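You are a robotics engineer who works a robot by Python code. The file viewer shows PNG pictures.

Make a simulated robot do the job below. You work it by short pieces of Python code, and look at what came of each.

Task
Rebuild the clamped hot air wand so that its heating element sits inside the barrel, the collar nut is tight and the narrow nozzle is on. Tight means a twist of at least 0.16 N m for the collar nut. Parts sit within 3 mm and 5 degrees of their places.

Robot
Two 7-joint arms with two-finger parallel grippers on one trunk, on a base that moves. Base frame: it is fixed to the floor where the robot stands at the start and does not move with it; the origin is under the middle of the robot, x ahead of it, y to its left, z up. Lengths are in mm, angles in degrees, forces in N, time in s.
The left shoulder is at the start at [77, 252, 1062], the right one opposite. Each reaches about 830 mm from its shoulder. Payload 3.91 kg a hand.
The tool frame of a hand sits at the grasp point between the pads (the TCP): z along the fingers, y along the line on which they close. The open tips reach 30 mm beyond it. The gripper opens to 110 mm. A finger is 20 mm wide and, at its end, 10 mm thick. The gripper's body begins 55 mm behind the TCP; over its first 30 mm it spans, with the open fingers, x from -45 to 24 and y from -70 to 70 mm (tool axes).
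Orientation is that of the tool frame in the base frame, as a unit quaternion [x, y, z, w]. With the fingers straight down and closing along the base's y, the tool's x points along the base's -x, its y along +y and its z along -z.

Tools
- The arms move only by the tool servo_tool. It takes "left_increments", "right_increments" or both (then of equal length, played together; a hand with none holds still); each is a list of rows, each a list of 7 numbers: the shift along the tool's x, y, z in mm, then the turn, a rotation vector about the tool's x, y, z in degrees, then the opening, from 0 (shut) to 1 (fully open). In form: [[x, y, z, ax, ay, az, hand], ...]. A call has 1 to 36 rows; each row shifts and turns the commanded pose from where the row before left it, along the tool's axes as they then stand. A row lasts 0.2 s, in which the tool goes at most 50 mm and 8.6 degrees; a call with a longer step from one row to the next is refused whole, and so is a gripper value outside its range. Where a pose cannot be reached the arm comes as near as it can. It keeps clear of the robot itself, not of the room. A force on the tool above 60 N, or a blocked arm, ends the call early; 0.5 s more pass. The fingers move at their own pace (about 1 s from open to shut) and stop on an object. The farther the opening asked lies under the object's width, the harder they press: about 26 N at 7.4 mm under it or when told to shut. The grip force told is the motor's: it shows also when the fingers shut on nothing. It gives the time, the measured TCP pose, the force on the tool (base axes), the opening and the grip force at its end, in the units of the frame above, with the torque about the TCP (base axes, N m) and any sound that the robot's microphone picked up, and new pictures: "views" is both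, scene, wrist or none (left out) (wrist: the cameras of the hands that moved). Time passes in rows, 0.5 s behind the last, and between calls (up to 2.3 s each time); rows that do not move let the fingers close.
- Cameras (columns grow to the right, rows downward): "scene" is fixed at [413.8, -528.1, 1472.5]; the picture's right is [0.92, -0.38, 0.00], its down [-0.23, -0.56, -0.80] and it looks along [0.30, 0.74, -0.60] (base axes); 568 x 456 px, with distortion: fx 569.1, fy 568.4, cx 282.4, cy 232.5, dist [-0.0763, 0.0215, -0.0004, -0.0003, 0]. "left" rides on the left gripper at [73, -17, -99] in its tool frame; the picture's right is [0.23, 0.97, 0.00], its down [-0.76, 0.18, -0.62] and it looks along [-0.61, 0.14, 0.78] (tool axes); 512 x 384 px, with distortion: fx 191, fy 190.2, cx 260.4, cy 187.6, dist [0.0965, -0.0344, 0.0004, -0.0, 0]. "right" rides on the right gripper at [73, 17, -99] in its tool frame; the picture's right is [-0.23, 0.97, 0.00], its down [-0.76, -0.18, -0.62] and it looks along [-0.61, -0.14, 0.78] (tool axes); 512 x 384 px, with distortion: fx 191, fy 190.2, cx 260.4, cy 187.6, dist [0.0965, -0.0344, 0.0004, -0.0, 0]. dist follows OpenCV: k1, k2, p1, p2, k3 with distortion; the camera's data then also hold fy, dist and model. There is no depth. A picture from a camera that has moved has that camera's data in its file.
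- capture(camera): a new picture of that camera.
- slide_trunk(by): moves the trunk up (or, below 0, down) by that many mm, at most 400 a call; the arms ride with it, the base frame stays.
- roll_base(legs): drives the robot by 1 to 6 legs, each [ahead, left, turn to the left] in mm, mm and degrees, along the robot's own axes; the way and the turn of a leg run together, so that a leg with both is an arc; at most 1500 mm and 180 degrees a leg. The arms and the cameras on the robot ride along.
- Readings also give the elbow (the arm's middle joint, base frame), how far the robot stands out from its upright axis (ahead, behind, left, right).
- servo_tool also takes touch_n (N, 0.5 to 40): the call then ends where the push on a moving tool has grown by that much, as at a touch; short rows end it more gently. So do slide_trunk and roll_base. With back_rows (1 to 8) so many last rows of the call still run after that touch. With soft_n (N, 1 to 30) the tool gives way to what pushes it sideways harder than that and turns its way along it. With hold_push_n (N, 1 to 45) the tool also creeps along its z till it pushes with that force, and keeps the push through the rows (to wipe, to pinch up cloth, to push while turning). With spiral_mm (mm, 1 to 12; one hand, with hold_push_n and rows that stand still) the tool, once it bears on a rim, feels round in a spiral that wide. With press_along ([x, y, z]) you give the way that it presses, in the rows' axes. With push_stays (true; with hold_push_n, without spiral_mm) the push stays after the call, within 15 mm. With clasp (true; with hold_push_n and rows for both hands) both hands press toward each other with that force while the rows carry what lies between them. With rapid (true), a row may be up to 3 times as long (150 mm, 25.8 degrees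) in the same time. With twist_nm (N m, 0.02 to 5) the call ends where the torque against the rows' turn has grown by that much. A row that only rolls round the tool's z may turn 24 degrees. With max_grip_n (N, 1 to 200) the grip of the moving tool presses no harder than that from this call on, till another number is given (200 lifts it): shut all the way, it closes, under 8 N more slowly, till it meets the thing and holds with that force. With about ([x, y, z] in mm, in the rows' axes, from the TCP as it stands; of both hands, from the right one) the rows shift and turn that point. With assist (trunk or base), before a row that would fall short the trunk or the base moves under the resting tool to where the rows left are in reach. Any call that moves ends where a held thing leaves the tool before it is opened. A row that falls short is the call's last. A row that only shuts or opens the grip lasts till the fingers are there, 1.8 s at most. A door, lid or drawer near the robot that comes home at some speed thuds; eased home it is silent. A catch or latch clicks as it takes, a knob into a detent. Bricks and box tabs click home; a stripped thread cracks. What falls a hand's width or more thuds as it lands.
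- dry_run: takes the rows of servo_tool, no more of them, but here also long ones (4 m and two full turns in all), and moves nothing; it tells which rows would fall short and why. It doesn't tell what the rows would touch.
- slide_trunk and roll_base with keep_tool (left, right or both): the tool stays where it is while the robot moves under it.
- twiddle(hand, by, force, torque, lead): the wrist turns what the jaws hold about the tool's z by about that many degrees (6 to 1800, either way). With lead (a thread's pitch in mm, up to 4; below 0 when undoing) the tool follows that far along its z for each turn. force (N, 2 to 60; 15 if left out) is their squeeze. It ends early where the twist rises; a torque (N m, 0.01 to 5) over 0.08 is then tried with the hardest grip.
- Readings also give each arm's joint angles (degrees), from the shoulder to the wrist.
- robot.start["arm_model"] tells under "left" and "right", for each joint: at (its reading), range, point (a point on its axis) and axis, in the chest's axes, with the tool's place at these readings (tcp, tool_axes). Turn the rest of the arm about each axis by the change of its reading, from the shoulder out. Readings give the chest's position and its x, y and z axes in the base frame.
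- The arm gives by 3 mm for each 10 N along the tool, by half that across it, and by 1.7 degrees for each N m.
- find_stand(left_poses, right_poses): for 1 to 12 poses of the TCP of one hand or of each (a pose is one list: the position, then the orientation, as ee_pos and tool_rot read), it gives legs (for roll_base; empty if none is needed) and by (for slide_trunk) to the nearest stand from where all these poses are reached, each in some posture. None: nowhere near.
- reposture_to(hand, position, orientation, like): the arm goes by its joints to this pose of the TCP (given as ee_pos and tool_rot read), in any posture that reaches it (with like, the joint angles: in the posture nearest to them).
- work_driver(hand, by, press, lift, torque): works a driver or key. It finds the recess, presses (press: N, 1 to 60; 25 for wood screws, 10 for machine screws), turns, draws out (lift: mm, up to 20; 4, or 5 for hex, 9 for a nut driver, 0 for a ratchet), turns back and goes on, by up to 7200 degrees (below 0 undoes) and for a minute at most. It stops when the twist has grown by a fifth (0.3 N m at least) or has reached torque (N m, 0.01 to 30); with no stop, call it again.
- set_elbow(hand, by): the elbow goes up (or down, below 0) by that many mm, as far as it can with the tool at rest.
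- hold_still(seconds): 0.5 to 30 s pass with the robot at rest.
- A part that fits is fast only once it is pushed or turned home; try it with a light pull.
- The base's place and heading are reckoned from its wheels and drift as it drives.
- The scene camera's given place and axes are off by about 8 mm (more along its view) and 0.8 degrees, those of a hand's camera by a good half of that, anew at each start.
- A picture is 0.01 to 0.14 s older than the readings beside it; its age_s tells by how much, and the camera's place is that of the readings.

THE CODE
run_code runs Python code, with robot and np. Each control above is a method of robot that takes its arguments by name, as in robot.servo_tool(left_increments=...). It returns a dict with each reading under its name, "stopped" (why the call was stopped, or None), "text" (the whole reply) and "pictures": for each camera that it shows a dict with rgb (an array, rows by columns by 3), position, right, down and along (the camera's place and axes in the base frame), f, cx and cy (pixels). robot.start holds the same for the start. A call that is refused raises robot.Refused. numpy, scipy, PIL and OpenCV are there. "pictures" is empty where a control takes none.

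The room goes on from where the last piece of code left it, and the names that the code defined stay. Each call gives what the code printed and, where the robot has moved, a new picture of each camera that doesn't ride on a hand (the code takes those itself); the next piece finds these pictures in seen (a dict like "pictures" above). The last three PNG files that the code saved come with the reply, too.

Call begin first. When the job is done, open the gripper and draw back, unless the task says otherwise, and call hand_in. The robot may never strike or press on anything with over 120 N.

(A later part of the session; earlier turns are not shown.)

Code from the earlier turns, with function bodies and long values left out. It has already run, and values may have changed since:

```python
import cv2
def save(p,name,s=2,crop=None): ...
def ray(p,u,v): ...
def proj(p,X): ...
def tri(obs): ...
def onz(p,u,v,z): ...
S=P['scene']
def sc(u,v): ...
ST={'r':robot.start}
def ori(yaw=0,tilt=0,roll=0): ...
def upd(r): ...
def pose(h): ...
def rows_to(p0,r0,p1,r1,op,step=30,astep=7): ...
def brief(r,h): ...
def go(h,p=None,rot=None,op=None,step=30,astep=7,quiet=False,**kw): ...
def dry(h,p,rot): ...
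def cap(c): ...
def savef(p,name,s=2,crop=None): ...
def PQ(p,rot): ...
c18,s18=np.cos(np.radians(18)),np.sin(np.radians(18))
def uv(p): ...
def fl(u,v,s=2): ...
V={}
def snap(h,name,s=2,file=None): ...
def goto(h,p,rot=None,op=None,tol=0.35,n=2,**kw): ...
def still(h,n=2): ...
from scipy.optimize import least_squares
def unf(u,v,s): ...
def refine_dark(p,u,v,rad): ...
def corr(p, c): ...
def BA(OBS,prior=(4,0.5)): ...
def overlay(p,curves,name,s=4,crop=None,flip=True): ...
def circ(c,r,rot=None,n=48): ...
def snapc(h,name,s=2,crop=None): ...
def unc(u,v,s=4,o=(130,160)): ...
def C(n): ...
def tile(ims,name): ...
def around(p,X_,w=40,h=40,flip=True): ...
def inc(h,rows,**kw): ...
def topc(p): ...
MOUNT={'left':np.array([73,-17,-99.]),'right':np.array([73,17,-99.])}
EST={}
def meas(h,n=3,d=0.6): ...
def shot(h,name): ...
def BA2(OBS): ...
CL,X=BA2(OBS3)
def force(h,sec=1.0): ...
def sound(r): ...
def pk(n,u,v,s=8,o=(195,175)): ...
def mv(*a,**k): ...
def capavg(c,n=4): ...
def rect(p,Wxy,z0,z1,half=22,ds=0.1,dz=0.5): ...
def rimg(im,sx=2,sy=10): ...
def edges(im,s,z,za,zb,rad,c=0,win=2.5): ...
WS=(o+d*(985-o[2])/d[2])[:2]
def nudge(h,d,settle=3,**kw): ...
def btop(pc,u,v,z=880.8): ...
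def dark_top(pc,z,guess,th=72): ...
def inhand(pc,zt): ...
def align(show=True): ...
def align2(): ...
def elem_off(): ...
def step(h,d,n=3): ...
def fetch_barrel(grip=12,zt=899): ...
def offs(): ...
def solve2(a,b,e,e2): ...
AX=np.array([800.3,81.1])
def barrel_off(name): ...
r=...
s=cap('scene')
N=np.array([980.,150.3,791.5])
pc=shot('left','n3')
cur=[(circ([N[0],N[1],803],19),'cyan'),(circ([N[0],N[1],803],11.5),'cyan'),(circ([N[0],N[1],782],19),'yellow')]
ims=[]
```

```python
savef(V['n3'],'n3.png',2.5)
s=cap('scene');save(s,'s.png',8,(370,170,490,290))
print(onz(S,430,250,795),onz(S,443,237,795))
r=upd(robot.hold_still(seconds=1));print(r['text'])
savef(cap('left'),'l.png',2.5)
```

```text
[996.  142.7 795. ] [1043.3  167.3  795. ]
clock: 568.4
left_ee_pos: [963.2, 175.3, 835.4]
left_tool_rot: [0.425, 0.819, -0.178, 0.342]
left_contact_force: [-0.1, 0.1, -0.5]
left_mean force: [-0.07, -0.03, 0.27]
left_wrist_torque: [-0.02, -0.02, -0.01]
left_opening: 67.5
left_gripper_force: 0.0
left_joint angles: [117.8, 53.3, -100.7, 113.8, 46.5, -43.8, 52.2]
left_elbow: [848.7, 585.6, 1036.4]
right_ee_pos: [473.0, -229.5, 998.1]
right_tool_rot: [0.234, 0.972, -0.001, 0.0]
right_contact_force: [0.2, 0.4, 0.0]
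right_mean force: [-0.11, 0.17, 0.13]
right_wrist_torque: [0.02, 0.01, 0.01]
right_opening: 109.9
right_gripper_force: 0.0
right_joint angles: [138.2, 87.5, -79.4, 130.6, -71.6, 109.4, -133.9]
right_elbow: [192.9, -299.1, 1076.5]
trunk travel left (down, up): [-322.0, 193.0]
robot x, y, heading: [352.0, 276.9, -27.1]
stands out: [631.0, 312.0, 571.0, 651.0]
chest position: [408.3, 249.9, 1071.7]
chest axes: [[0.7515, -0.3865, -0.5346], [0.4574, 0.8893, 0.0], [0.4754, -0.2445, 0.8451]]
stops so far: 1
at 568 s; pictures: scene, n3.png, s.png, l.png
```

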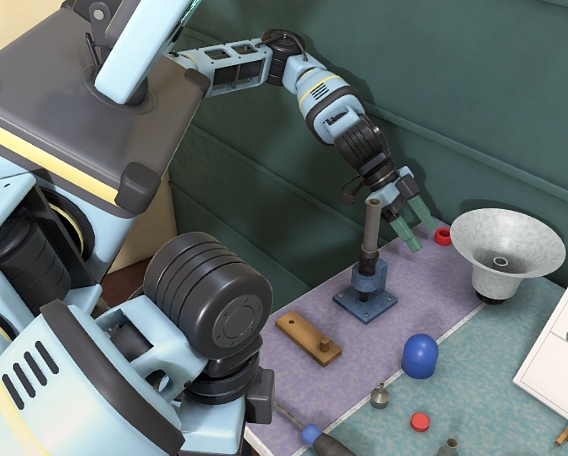

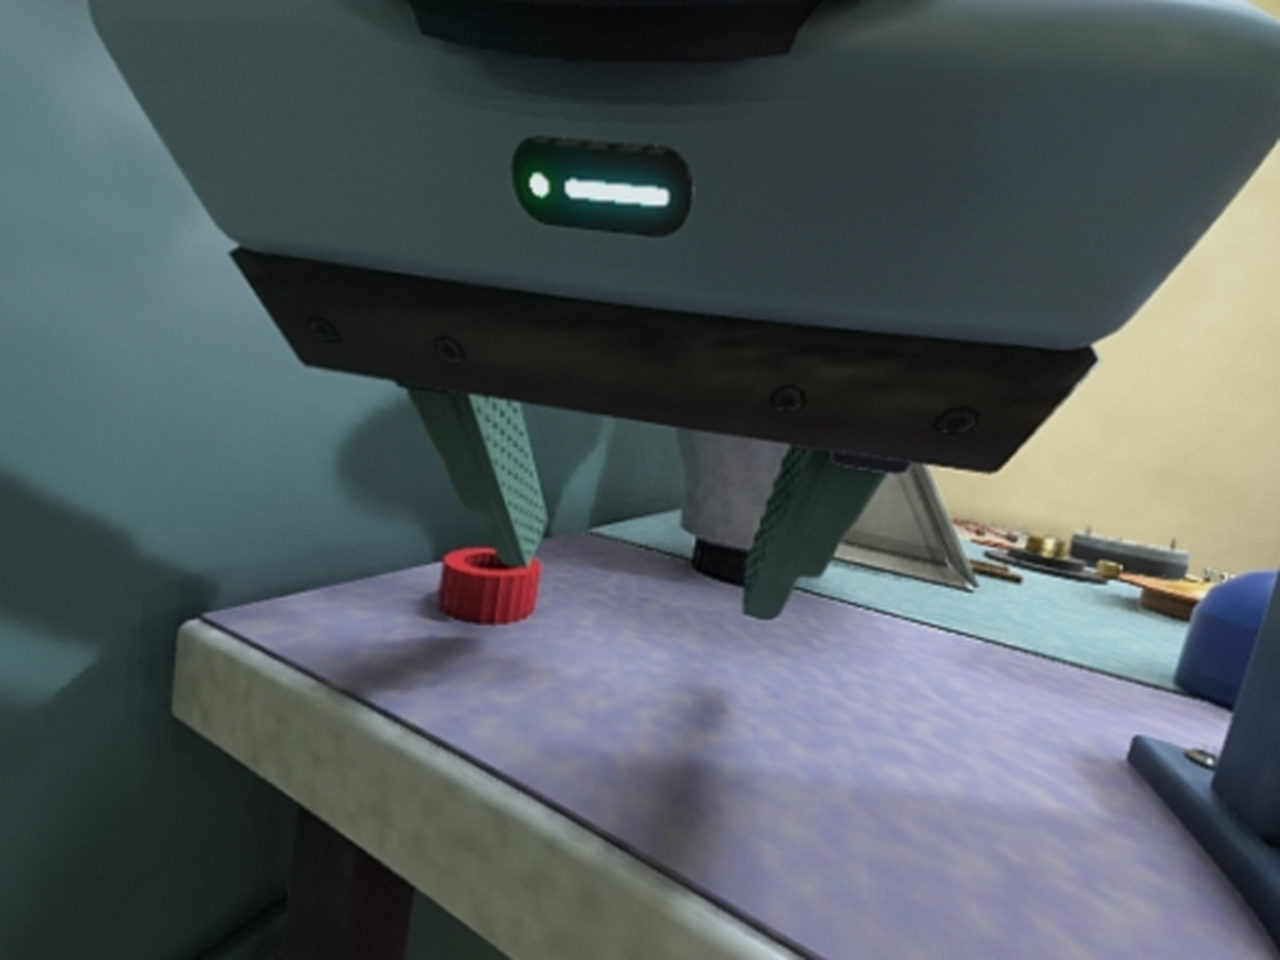

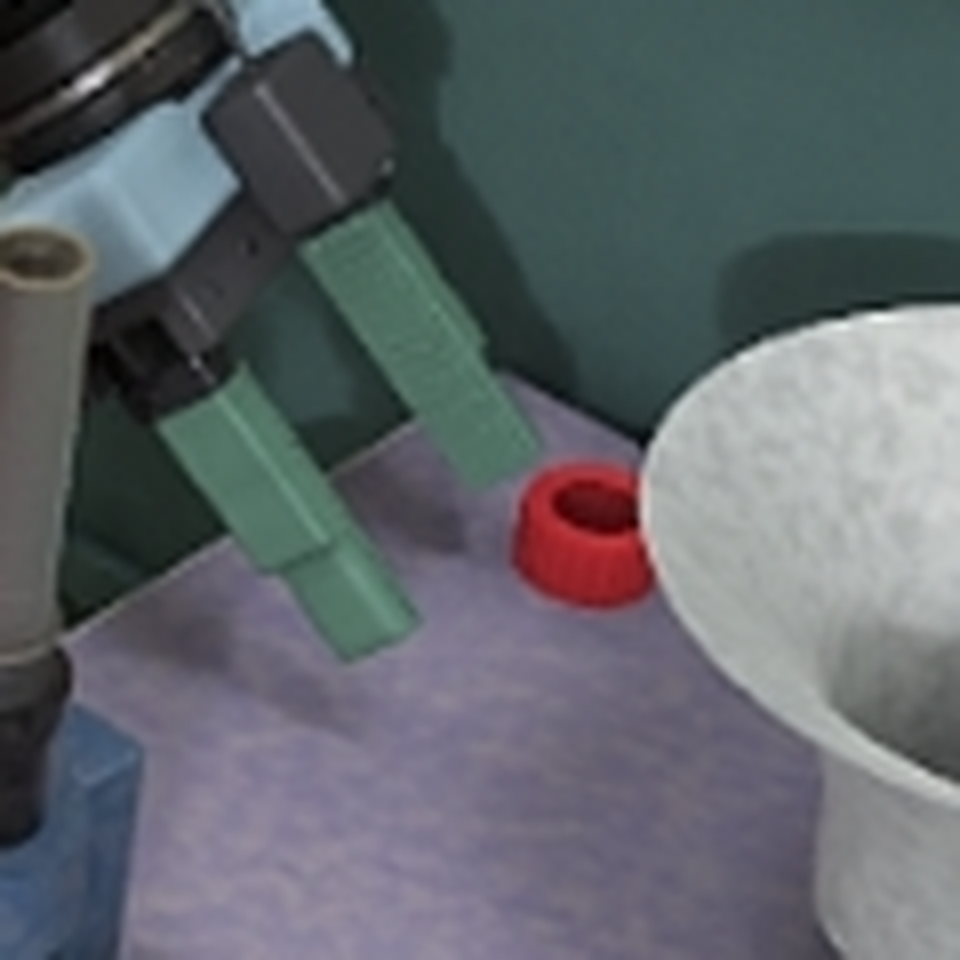

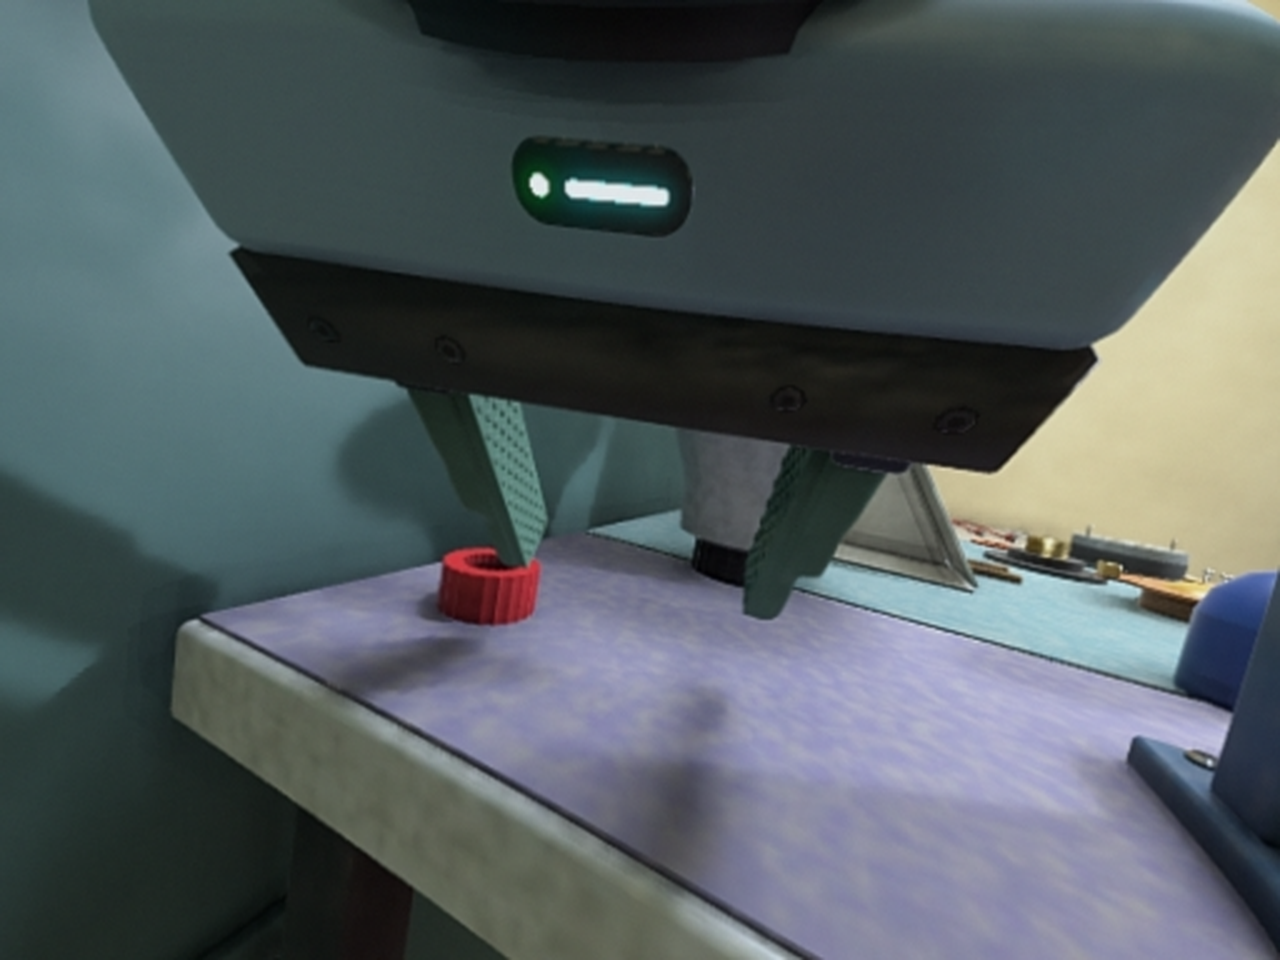

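```python
mv('left',[965,185,880],ori(-25,30),step=15,touch_n=5)
t,ro=meas('left',3);pc=shot('left','n4');savef(pc,'n4.png',2.5)
print(onz(C('n3'),*unf(490,608,2.5),782))
print('corner',tri([(C('n1'),*unf(268,702,2.5)),(C('n3'),*unf(190,618,2.5)),(C('a2'),*unf(379,582,2.5)),(C('a4'),*unf(42,625,2))]))
```

```text
left pos [967.8, 186.1, 882.8] rot [0.213, 0.943, -0.058, 0.25] F [0.2, -0.2, -0.2] T [0.02, 0.01, -0.01] open 67.5 grip 0.0 stopped: None
meas [966.06 186.22 880.8 ] sd [0.85 0.41 0.79] yaw/tilt [-28.62 -26.57 -13.81]
[1027.1  176.4  782. ]
corner (array([1054.6,  257. ,  782.8]), [0.6, 0.9, 0.7, 0.8])
at 574 s; pictures: scene, n4.png
```

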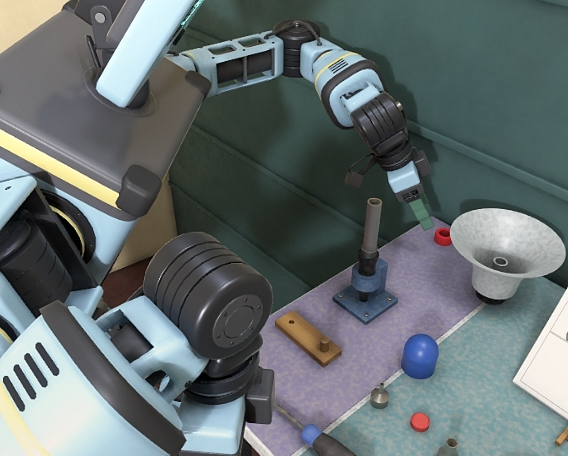

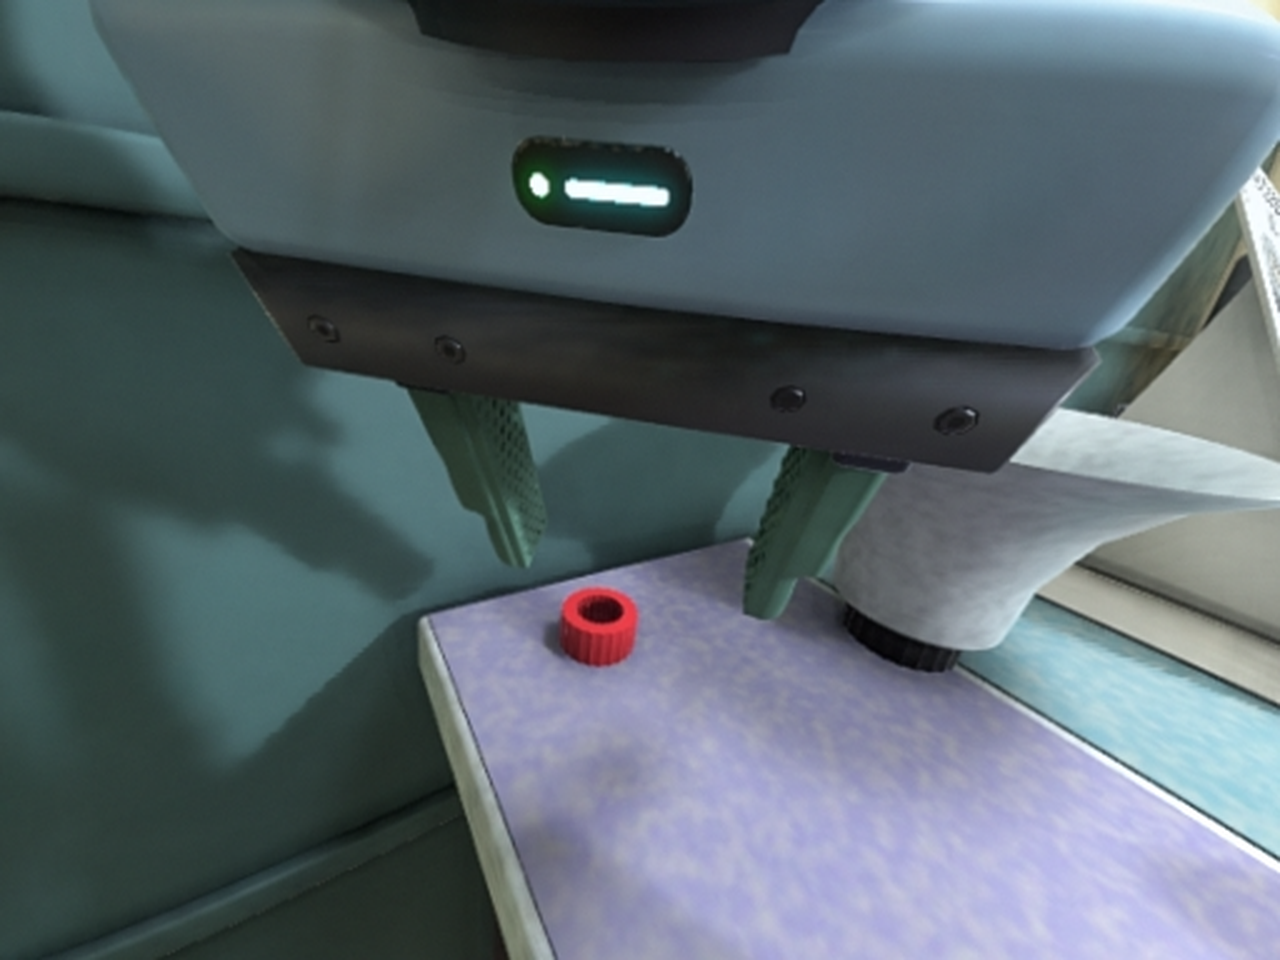

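```python
def redness(p):
    a=p.get('f32',p['rgb'].astype(np.float32));return (a[...,0]-a[...,1])/(a[...,0]+a[...,1]+20)
def red_contour(p,X_,w=30,th=0.2):
    u,v=proj(p,X_)[0];k=6;n=2*w+1
    m=cv2.resize(cv2.getRectSubPix(redness(p).astype(np.float32),(n,n),(u,v)),None,fx=k,fy=k,interpolation=cv2.INTER_LINEAR)>th
    cs,_=cv2.findContours(m.astype(np.uint8),cv2.RETR_EXTERNAL,cv2.CHAIN_APPROX_NONE);c=max(cs,key=cv2.contourArea)[:,0].astype(float)
    return (c-(n*k-1)/2)/k+[u,v]
dirs=np.array([[np.cos(a),np.sin(a)] for a in np.linspace(0,2*np.pi,24,endpoint=False)])
def fit_nut(views,x0,fix={}):
    cons=[(p,red_contour(p,[x0[0],x0[1],(x0[2]+x0[3])/2])) for p in views]
    sup=[(c@dirs.T).max(0) for p,c in cons]
    def f(x):
        res=[]
        for (p,c),s_ in zip(cons,sup):
            q=proj(p,np.r_[circ([x[0],x[1],x[2]],x[4]),circ([x[0],x[1],x[3]],x[4])]);res.append((q@dirs.T).max(0)-s_)
        return np.r_[np.concatenate(res),[(x[i]-v)*10 for i,v in fix.items()]]
    s=least_squares(f,x0,loss='soft_l1',f_scale=0.4);print(s.x.round(2),'rms',np.sqrt((s.fun**2).mean()).round(2));return s.x
x=fit_nut([C('n1'),C('n2')],[980,150.3,801,782,18])
x2=fit_nut([C('n3'),C('n4')],[1027,176,801,782,18])
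NU=x2
cur=[(circ([NU[0],NU[1],NU[2]],NU[4]),'cyan'),(circ([NU[0],NU[1],NU[2]],11.5),'cyan'),(circ([NU[0],NU[1],NU[3]],NU[4]),'yellow')]
tile([overlay(C(n),cur,None,10,around(C(n),[NU[0],NU[1],792],30,30)) for n in('n3','n4')],'o.png')
```

```text
[980.31 151.17 801.21 783.52  17.53] rms 0.13
[1028.04  177.28  801.22  783.48   17.55] rms 0.3
at 574 s; pictures: o.png
```

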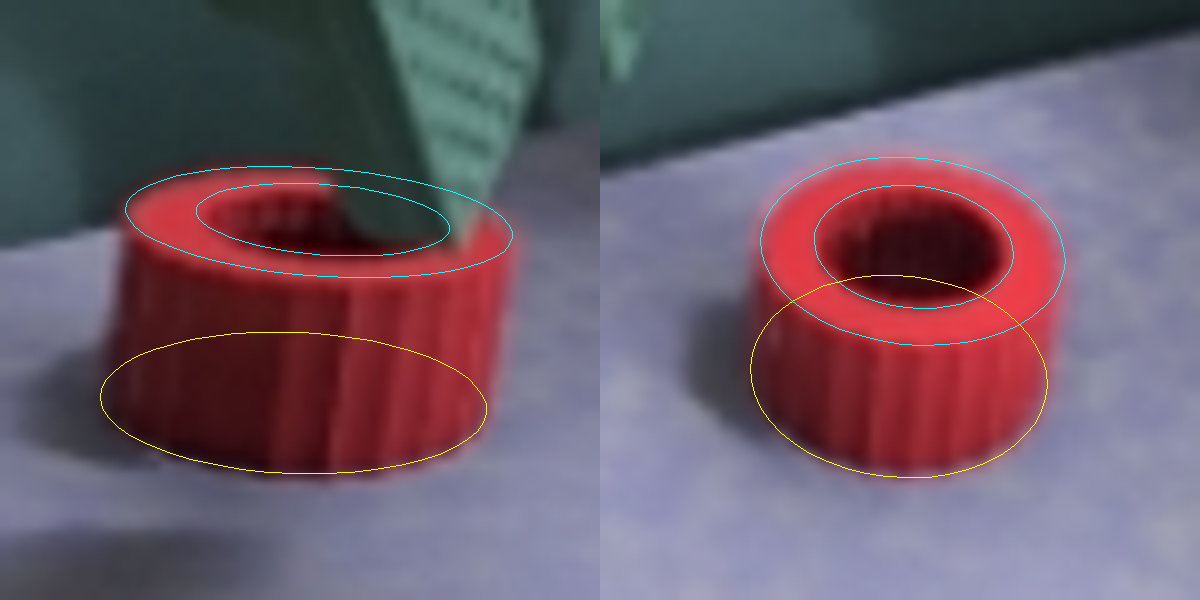

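```python
pts=[('a2',2.5,[(588,461),(805,495),(700,457),(760,475)]),('a5',2,[(278,375),(170,300),(60,318),(245,455),(130,560),(30,620)]),('n4',2.5,[(1060,408),(1200,440),(1270,500)]),('a4',2,[(157,295),(200,345),(270,360)])]
def f(x):
    res=[]
    for n,s_,l in pts:
        q=proj(C(n),circ(x[:3],x[3],n=720))
        for u,v in l:res.append(np.linalg.norm(q-np.array(unf(u,v,s_)),axis=1).min())
    return np.array(res)
s=least_squares(f,[1010,0,900,96],loss='soft_l1',diff_step=1e-3);print(s.x.round(1),s.fun.round(1));HORN=s.x
def grasp_pose(center,zcorner,yaw,tilt=45,pt=(10,0,30)):
    ro=ori(yaw,tilt);return np.array([center[0],center[1],zcorner])-ro.apply(pt),ro
for yaw in(-30,-20,-10):
    p,ro=grasp_pose(NU,785.3,yaw)
    body=np.array([[x,y,z] for x in(-45,24) for y in(-70,70) for z in(-55,-85,-120)]+[[x,y,30] for x in(-10,10) for y in(-42,42)])
    Bp=p+ro.apply(body)
    print(yaw,p.round(1),'max u',(Bp[:,0]*c18+Bp[:,1]*s18).max().round(),'horn gap',(np.linalg.norm(Bp[:,:2]-HORN[:2],axis=1)-HORN[3]).min().round())
```

```text
[1022.5   12.3  900.9   92.9] [0.2 0.  2.2 0.4 0.5 0.4 1.4 0.2 0.6 1.  0.6 0.2 1.  0.8 2.1 0.3]
-30 [1015.8  184.4  813.6] max u 1073.0 horn gap 29.0
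-20 [1014.8  182.1  813.6] max u 1070.0 horn gap 20.0
-10 [1014.1  179.7  813.6] max u 1065.0 horn gap 11.0
at 574 s; pictures: none, as the robot has not moved
```

```python
pg,rg=grasp_pose(NU,785.5,-25);dirv=np.array([np.cos(np.radians(-25)),np.sin(np.radians(-25)),0])
dry('left',pg,rg)
mv('left',pg-30*dirv+[0,0,30],rg,op=0.45,step=12,touch_n=4)
t,ro=meas('left',3);pc=shot('left','n5')
x3=fit_nut([pc,C('n4')],NU,fix={2:801.2,3:783.5})
cur=[(circ([NU[0],NU[1],NU[2]],NU[4]),'cyan'),(circ([NU[0],NU[1],NU[3]],NU[4]),'yellow')]
overlay(pc,cur,'o.png',6,(170,160,340,300))
```

```text
every row is in reach
left pos [987.5, 195.3, 843.8] rot [0.2, 0.902, -0.079, 0.374] F [-0.2, 0.8, -0.2] T [0.0, 0.01, 0.0] open 49.6 grip 0.0 stopped: None
meas [987.6  195.83 842.66] sd [1.64 0.52 0.72] yaw/tilt [-33.27 -40.04 -22.44]
[1027.82  177.55  801.19  783.49   17.59] rms 0.35
at 580 s; pictures: scene, o.png
```

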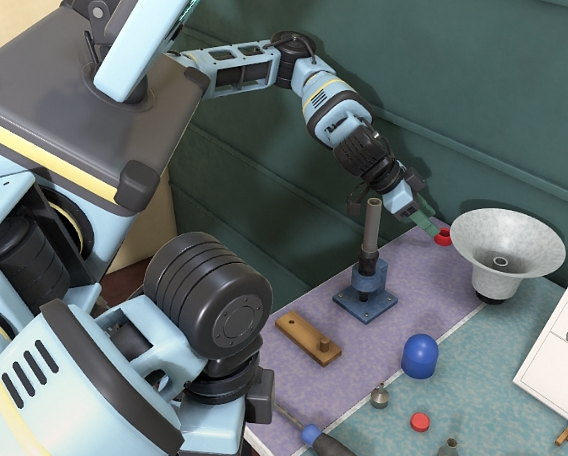

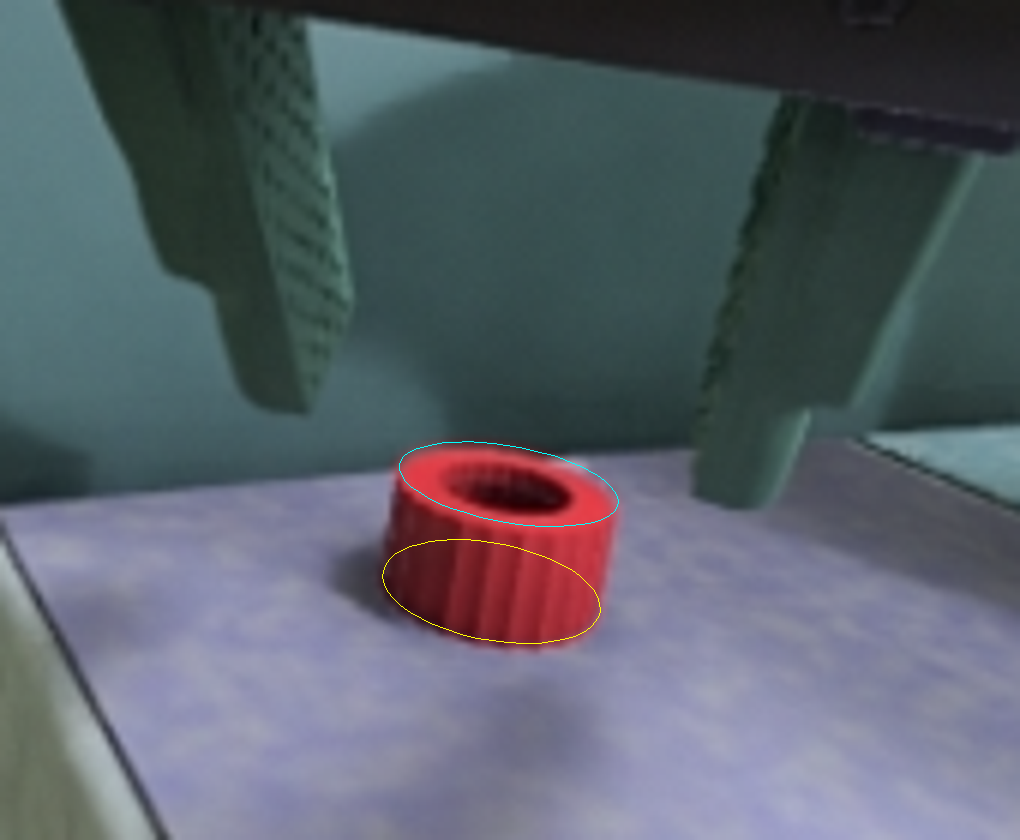

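```python
NU=x3;pg,rg=grasp_pose(NU,785.5,-25)
r=mv('left',pg+[0,0,4],rg,step=5,touch_n=3)
if not r['stopped']:
    t,ro=meas('left',2)
    r=nudge('left',np.array([0,0,-10.]),step=0.6,touch_n=2);brief(r,'left')
    nudge('left',np.array([0,0,2.]))
    t,ro=meas('left',3,d=0.4);pc=shot('left','n6')
    x4=fit_nut([pc],NU,fix={2:801.2,3:783.5,4:17.55})
    print('nut in tool',ro.inv().apply(np.array([x4[0],x4[1],792.3])-t).round(1),'corner',(t+ro.apply([10,0,30])).round(1))
    overlay(pc,cur,'o.png',6,(170,160,340,300))
```

```text
left pos [1015.0, 184.4, 819.6] rot [0.199, 0.902, -0.084, 0.373] F [0.4, 0.4, 0.5] T [-0.02, 0.02, 0.01] open 49.6 grip 0.2 stopped: None
meas [1015.34  182.35  819.06] sd [0.73 1.42 0.31] yaw/tilt [-33.43 -39.75 -23.03]
   >> stopped in row 19 (left hand): the force on the tool changed by as much as was asked; the commanded pose now lies on the row's line, as far along as the tool got
left pos [1016.1, 182.9, 809.6] rot [0.2, 0.902, -0.084, 0.373] F [-0.6, 0.2, -0.7] T [0.04, -0.02, -0.01] open 49.7 grip 0.6 stopped: stopped in row 19 (left hand): the force on the tool changed by as much as was asked; the commanded pose now lies on the row's line, as far along as the tool got
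meas [1016.21  182.1   812.07] sd [0.84 0.44 0.65] yaw/tilt [-33.43 -39.75 -23.03]
[1026.84  178.18  801.18  783.5    17.39] rms 0.49
nut in tool [ 6.  1. 22.] corner [1029.   176.1  783.8]
at 592 s; pictures: scene, o.png
```

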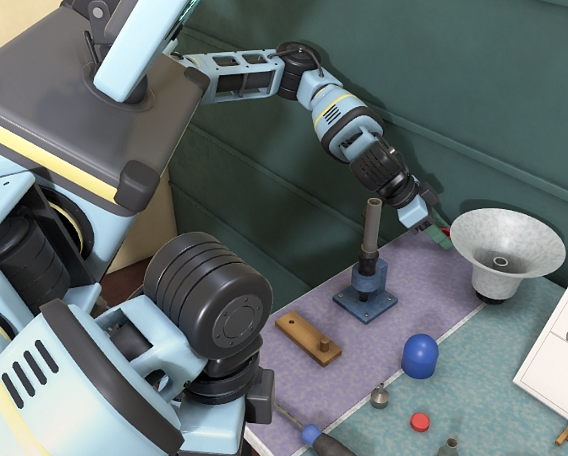

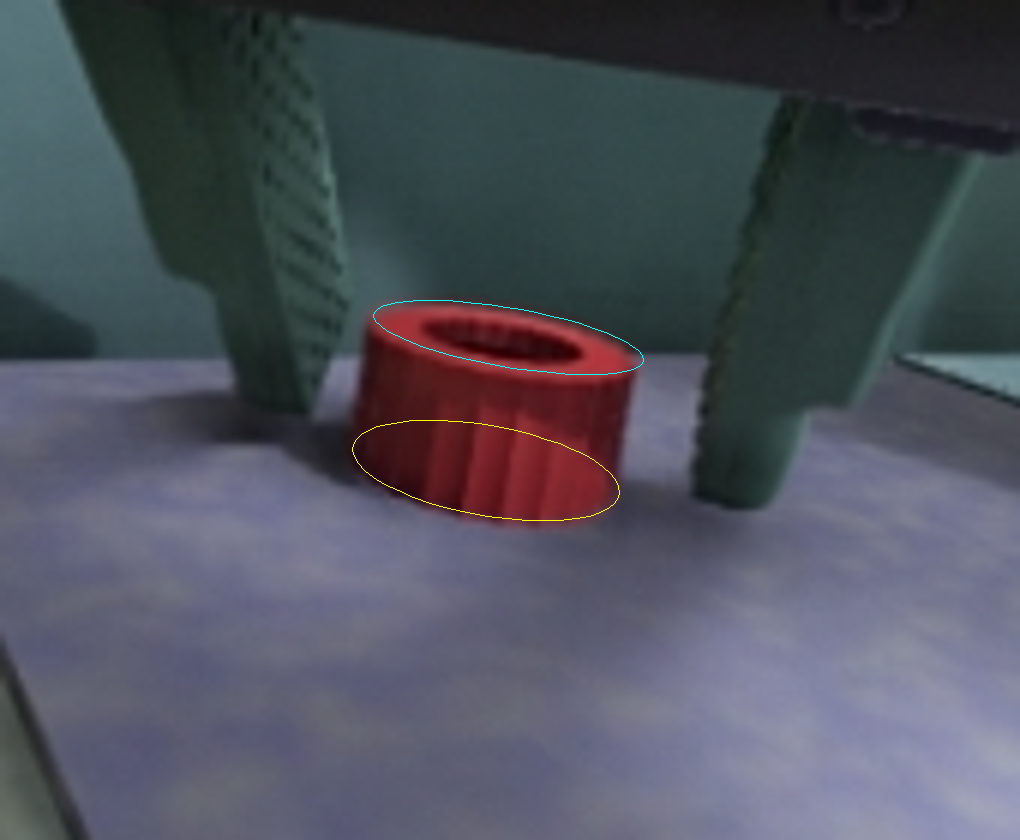

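```python
nudge('left',np.array([-0.3,0.9,0]))
mv('left',op=0.37,settle=3)
mv('left',op=0.0,max_grip_n=22,settle=7);force('left')
t,ro=EST['left'];pc=shot('left','n7')
x5=fit_nut([pc],NU,fix={2:801.2,3:783.5,4:17.55})
nudge('left',np.array([0,0,20.]),step=4,touch_n=5)
pc2=shot('left','n8')
tile([overlay(p_,[],None,5,(190,170,320,280)) for p_ in(pc,pc2)],'o.png')
brief(ST['r'],'left')
```

```text
left pos [1015.4, 184.0, 812.5] rot [0.2, 0.902, -0.084, 0.373] F [-0.3, 0.3, 0.2] T [-0.02, 0.0, 0.0] open 40.9 grip 0.1 stopped: None
left pos [1015.4, 184.0, 812.4] rot [0.2, 0.902, -0.084, 0.373] F [-0.1, 0.2, 0.3] T [0.03, 0.02, 0.02] open 35.3 grip 19.5 stopped: None
F [-0.1 -0.4 -0.8] T [-0.03  0.01  0.01] open 35.3 grip 19.4
[1029.62  175.81  801.2   783.49   17.52] rms 0.4
left pos [1015.2, 184.8, 832.7] rot [0.199, 0.902, -0.084, 0.373] F [0.4, 0.4, -1.5] T [0.0, 0.01, -0.02] open 35.3 grip 19.7 stopped: None
at 600 s; pictures: scene, o.png
```

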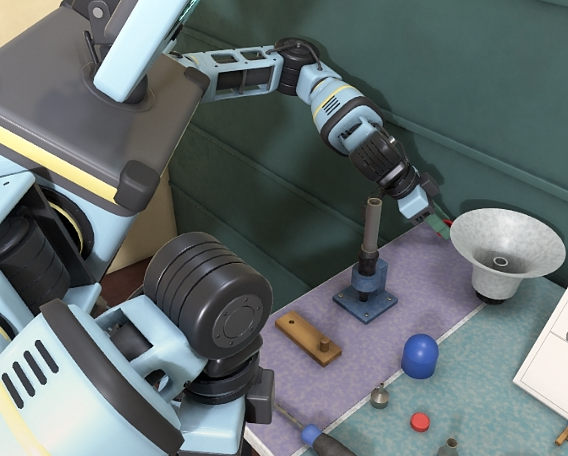

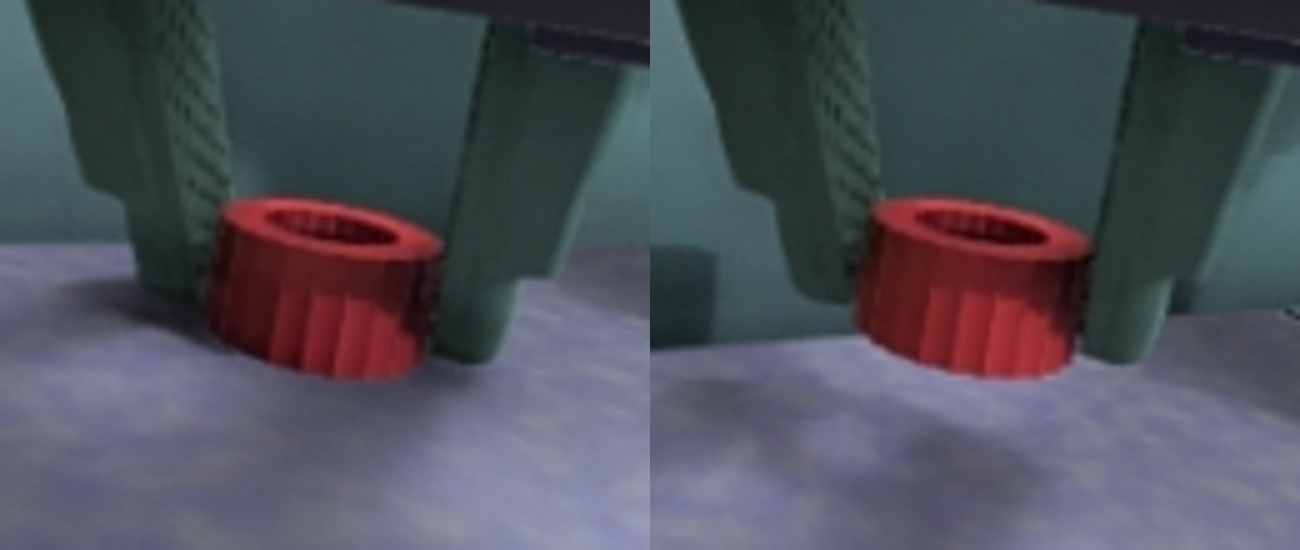

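```python
t,ro=meas('left',3)
NT=ro.inv().apply(np.array([12.3,-5.9,-19.9]));NT[1]=0;print(NT)
UPT=ro.inv().apply([0,0,1.]);print(UPT)
mv('left',[965,215,880],ro,step=12,touch_n=5)
r40=ori(-40,45)
mv('left',[900,215,1055],r40,step=20)
def tcp_for(nut,ro): return np.array(nut)-ro.apply(NT)
dry('left',tcp_for([*AX,1030],r40),r40)
mv('left',tcp_for([*AX,1035],r40),r40,step=20)
mv('left',tcp_for([*AX,1010],r40),r40,step=6,touch_n=3)
t,ro=meas('left',3)
def nut_view(name,z0=940,z1=1060):
    t,ro=EST['left'];p=dict(capavg('left',3));p['position']=t+ro.apply(MOUNT['left']);p['ee']=(t,ro);V[name]=p;pc=corr(p,CL)
    SE=capavg('scene',3)
    im2,s2,z2,e2=rect(pc,AX,z0,z1,half=35);im,s,z,e=rect(SE,WS,z0,z1,half=35)
    tile([rimg(im,1,4),rimg(im2,1,4)],'o.png');return im,s,z,e,im2,s2,z2,e2
im,s,z,e,im2,s2,z2,e2=nut_view('p1')
print(ST['r']['left_joint angles'])
```

```text
meas [1015.58  183.6   832.8 ] sd [0.61 0.57 0.76] yaw/tilt [-33.43 -39.75 -23.03]
[ 4.41028767  0.         23.72027708]
[-0.7066411  -0.00233649 -0.7075683 ]
left pos [964.7, 213.5, 879.1] rot [0.2, 0.902, -0.084, 0.373] F [0.2, 0.0, -0.2] T [-0.02, -0.03, -0.03] open 35.3 grip 19.3 stopped: None
left pos [901.0, 215.0, 1053.0] rot [0.316, 0.867, -0.134, 0.361] F [0.7, 0.2, -0.7] T [0.0, -0.02, 0.02] open 35.3 grip 20.0 stopped: None
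every row is in reach
left pos [788.6, 90.9, 1053.2] rot [0.316, 0.867, -0.134, 0.361] F [-0.3, -0.3, 0.3] T [-0.05, 0.02, 0.02] open 35.3 grip 19.8 stopped: None
left pos [791.3, 89.1, 1029.8] rot [0.316, 0.867, -0.134, 0.361] F [0.3, -0.1, -0.3] T [0.01, 0.02, -0.01] open 35.3 grip 19.8 stopped: None
meas [ 789.8    89.43 1029.47] sd [1.12 0.85 0.92] yaw/tilt [-50.08 -32.78 -33.22]
[140.8, 26.0, -87.7, 127.1, 64.2, -87.4, 90.2]
at 616 s; pictures: scene, o.png
```

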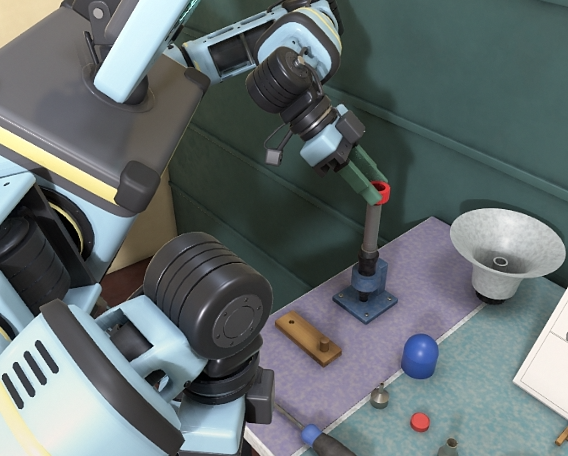

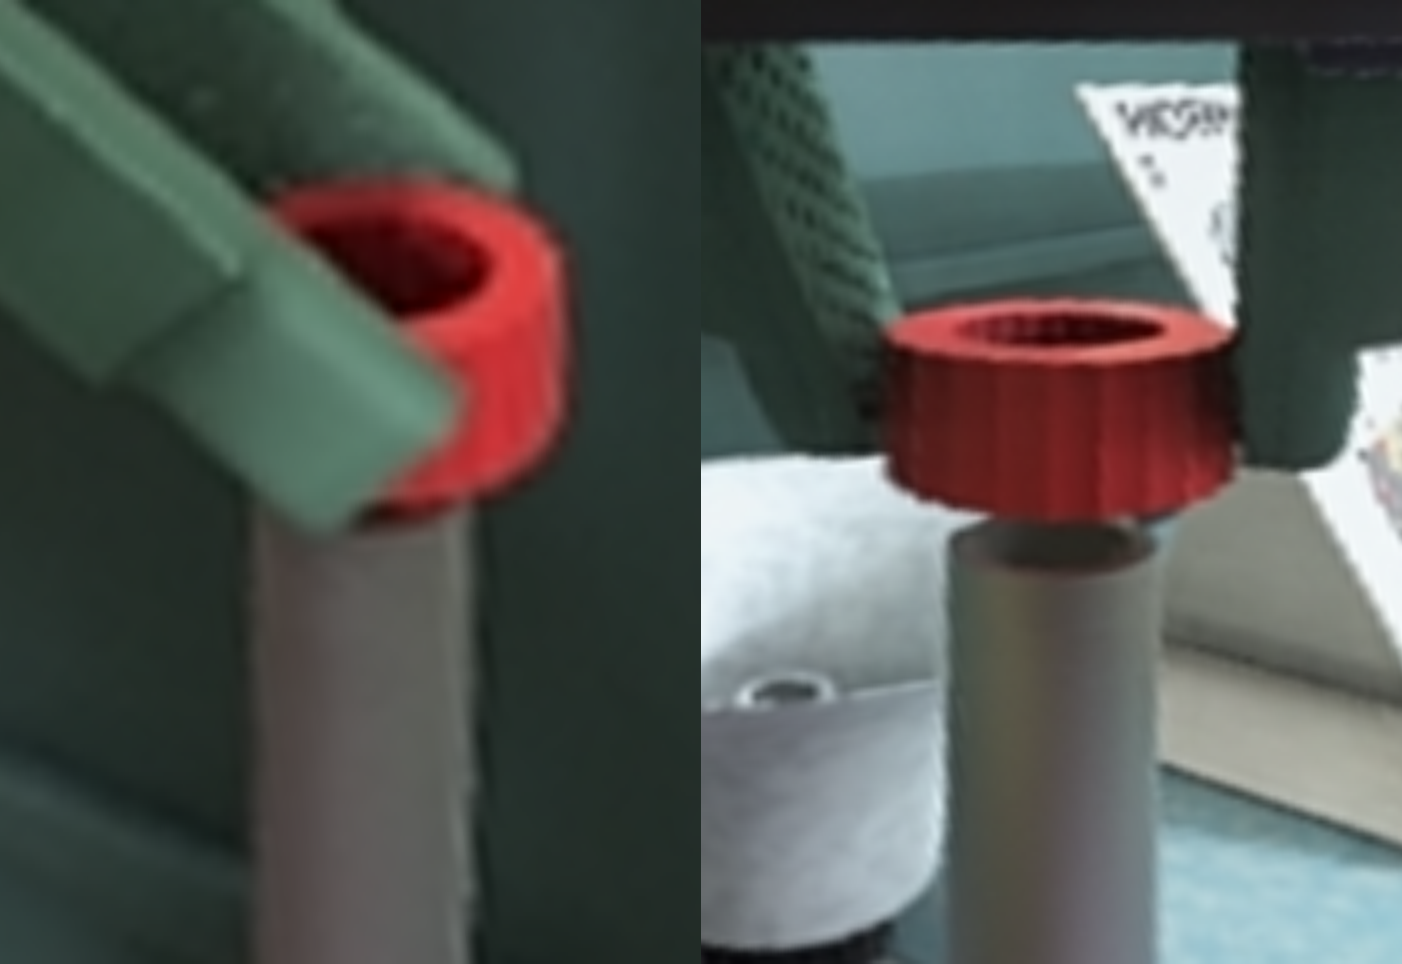

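```python
def red_edges(im,s,z,za,zb):
    prof=im[(z>=za)&(z<=zb)].mean(0);rd=prof[:,0]-prof[:,1];th=0.4*np.percentile(rd,90)
    idx=np.nonzero(rd>max(th,8))[0];return round(s[idx[0]],2),round(s[idx[-1]],2)
nudge('left',solve2(-2.6,-0.6,e,e2)+[0,0,-3])
im,s,z,e,im2,s2,z2,e2=nut_view('p2')
zc=(EST['left'][0]+EST['left'][1].apply(NT))[2]
print(zc,'scene nut',red_edges(im,s,z,zc+3,zc+14),'barrel',edges(im,s,z,960,980,10.7,c=1))
print('hand nut',red_edges(im2,s2,z2,zc-5,zc+9),'barrel',edges(im2,s2,z2,965,985,10.7))
```

```text
1006.6512621976204 scene nut (np.float64(5.1), np.float64(19.0)) barrel (np.float64(1.3), np.float64(21.83))
hand nut (np.float64(-16.7), np.float64(16.5)) barrel (np.float64(-0.19), np.float64(20.58))
at 617 s; pictures: scene, o.png
```

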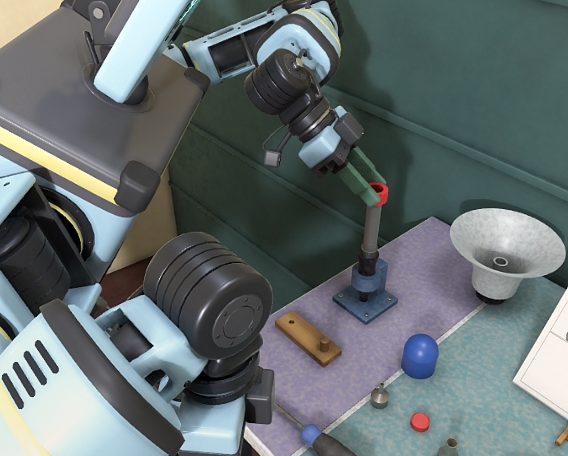

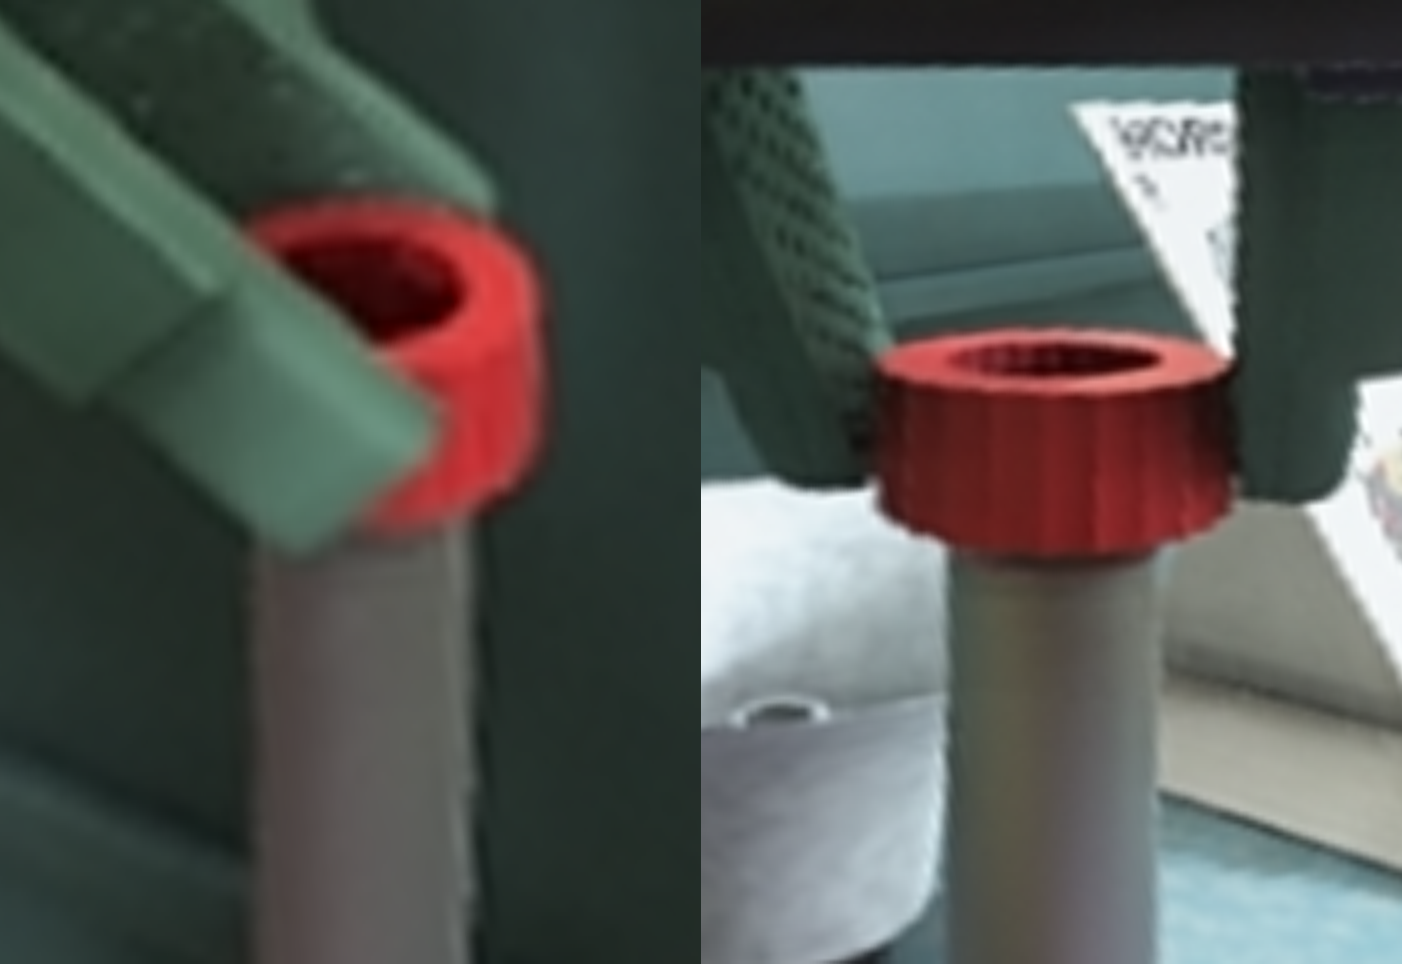

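```python
r=nudge('left',np.array([0,0,-30.]),step=1,touch_n=2.5);brief(r,'left')
im,s,z,e,im2,s2,z2,e2=nut_view('p3',900,1020)
```

```text
left pos [788.7, 91.7, 995.4] rot [0.316, 0.867, -0.134, 0.361] F [-0.9, 0.4, 0.1] T [0.01, -0.03, 0.0] open 35.3 grip 19.7 stopped: None
at 623 s; pictures: scene, o.png
```

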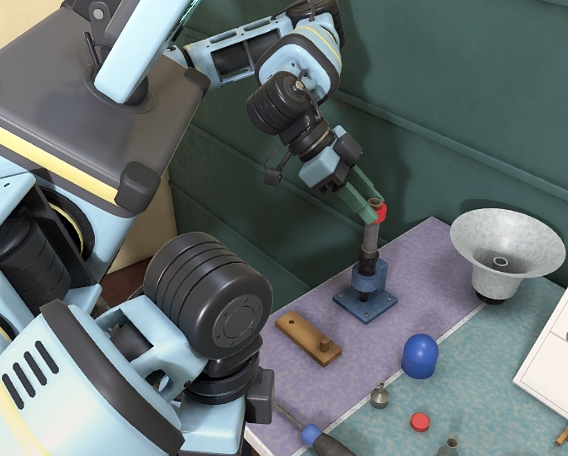

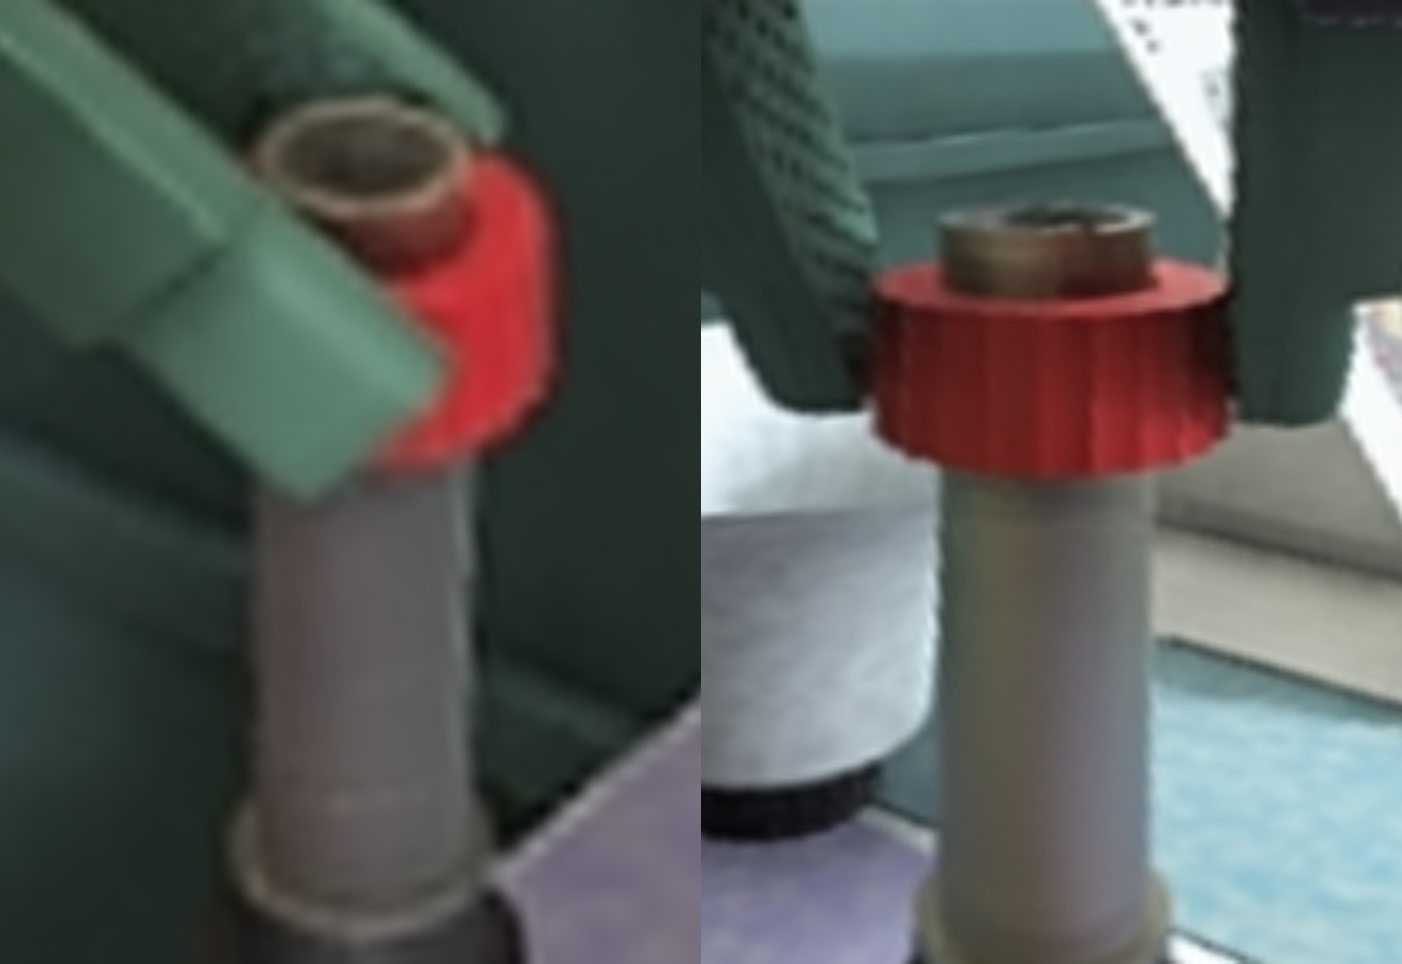

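```python
r=nudge('left',np.array([0,0,-28.])-0.7*e,step=1.5,touch_n=2.5);brief(r,'left')
if not r['stopped']:
    r=nudge('left',np.array([0,0,-29.]),step=1.5,touch_n=2.5);brief(r,'left')
im,s,z,e,im2,s2,z2,e2=nut_view('p4',860,980)
zc=(EST['left'][0]+EST['left'][1].apply(NT))[2]
print(zc,'scene nut',red_edges(im,s,z,zc+6,zc+17),'barrel',edges(im,s,z,965,980,10.7,c=1))
print('hand nut',red_edges(im2,s2,z2,zc-5,zc+9),'barrel',edges(im2,s2,z2,940,960,10.7))
```

```text
left pos [787.3, 91.9, 969.0] rot [0.316, 0.867, -0.134, 0.361] F [0.8, -0.6, 0.3] T [0.01, -0.01, 0.0] open 35.3 grip 19.7 stopped: None
left pos [787.6, 92.1, 941.2] rot [0.316, 0.867, -0.134, 0.361] F [0.5, -0.2, 0.3] T [0.02, 0.0, 0.02] open 35.3 grip 19.8 stopped: None
919.6512621976204 scene nut (np.float64(4.1), np.float64(18.9)) barrel (np.float64(0.21), np.float64(21.21))
hand nut (np.float64(-17.0), np.float64(16.8)) barrel (np.float64(0.12), np.float64(21.38))
at 633 s; pictures: scene, o.png
```

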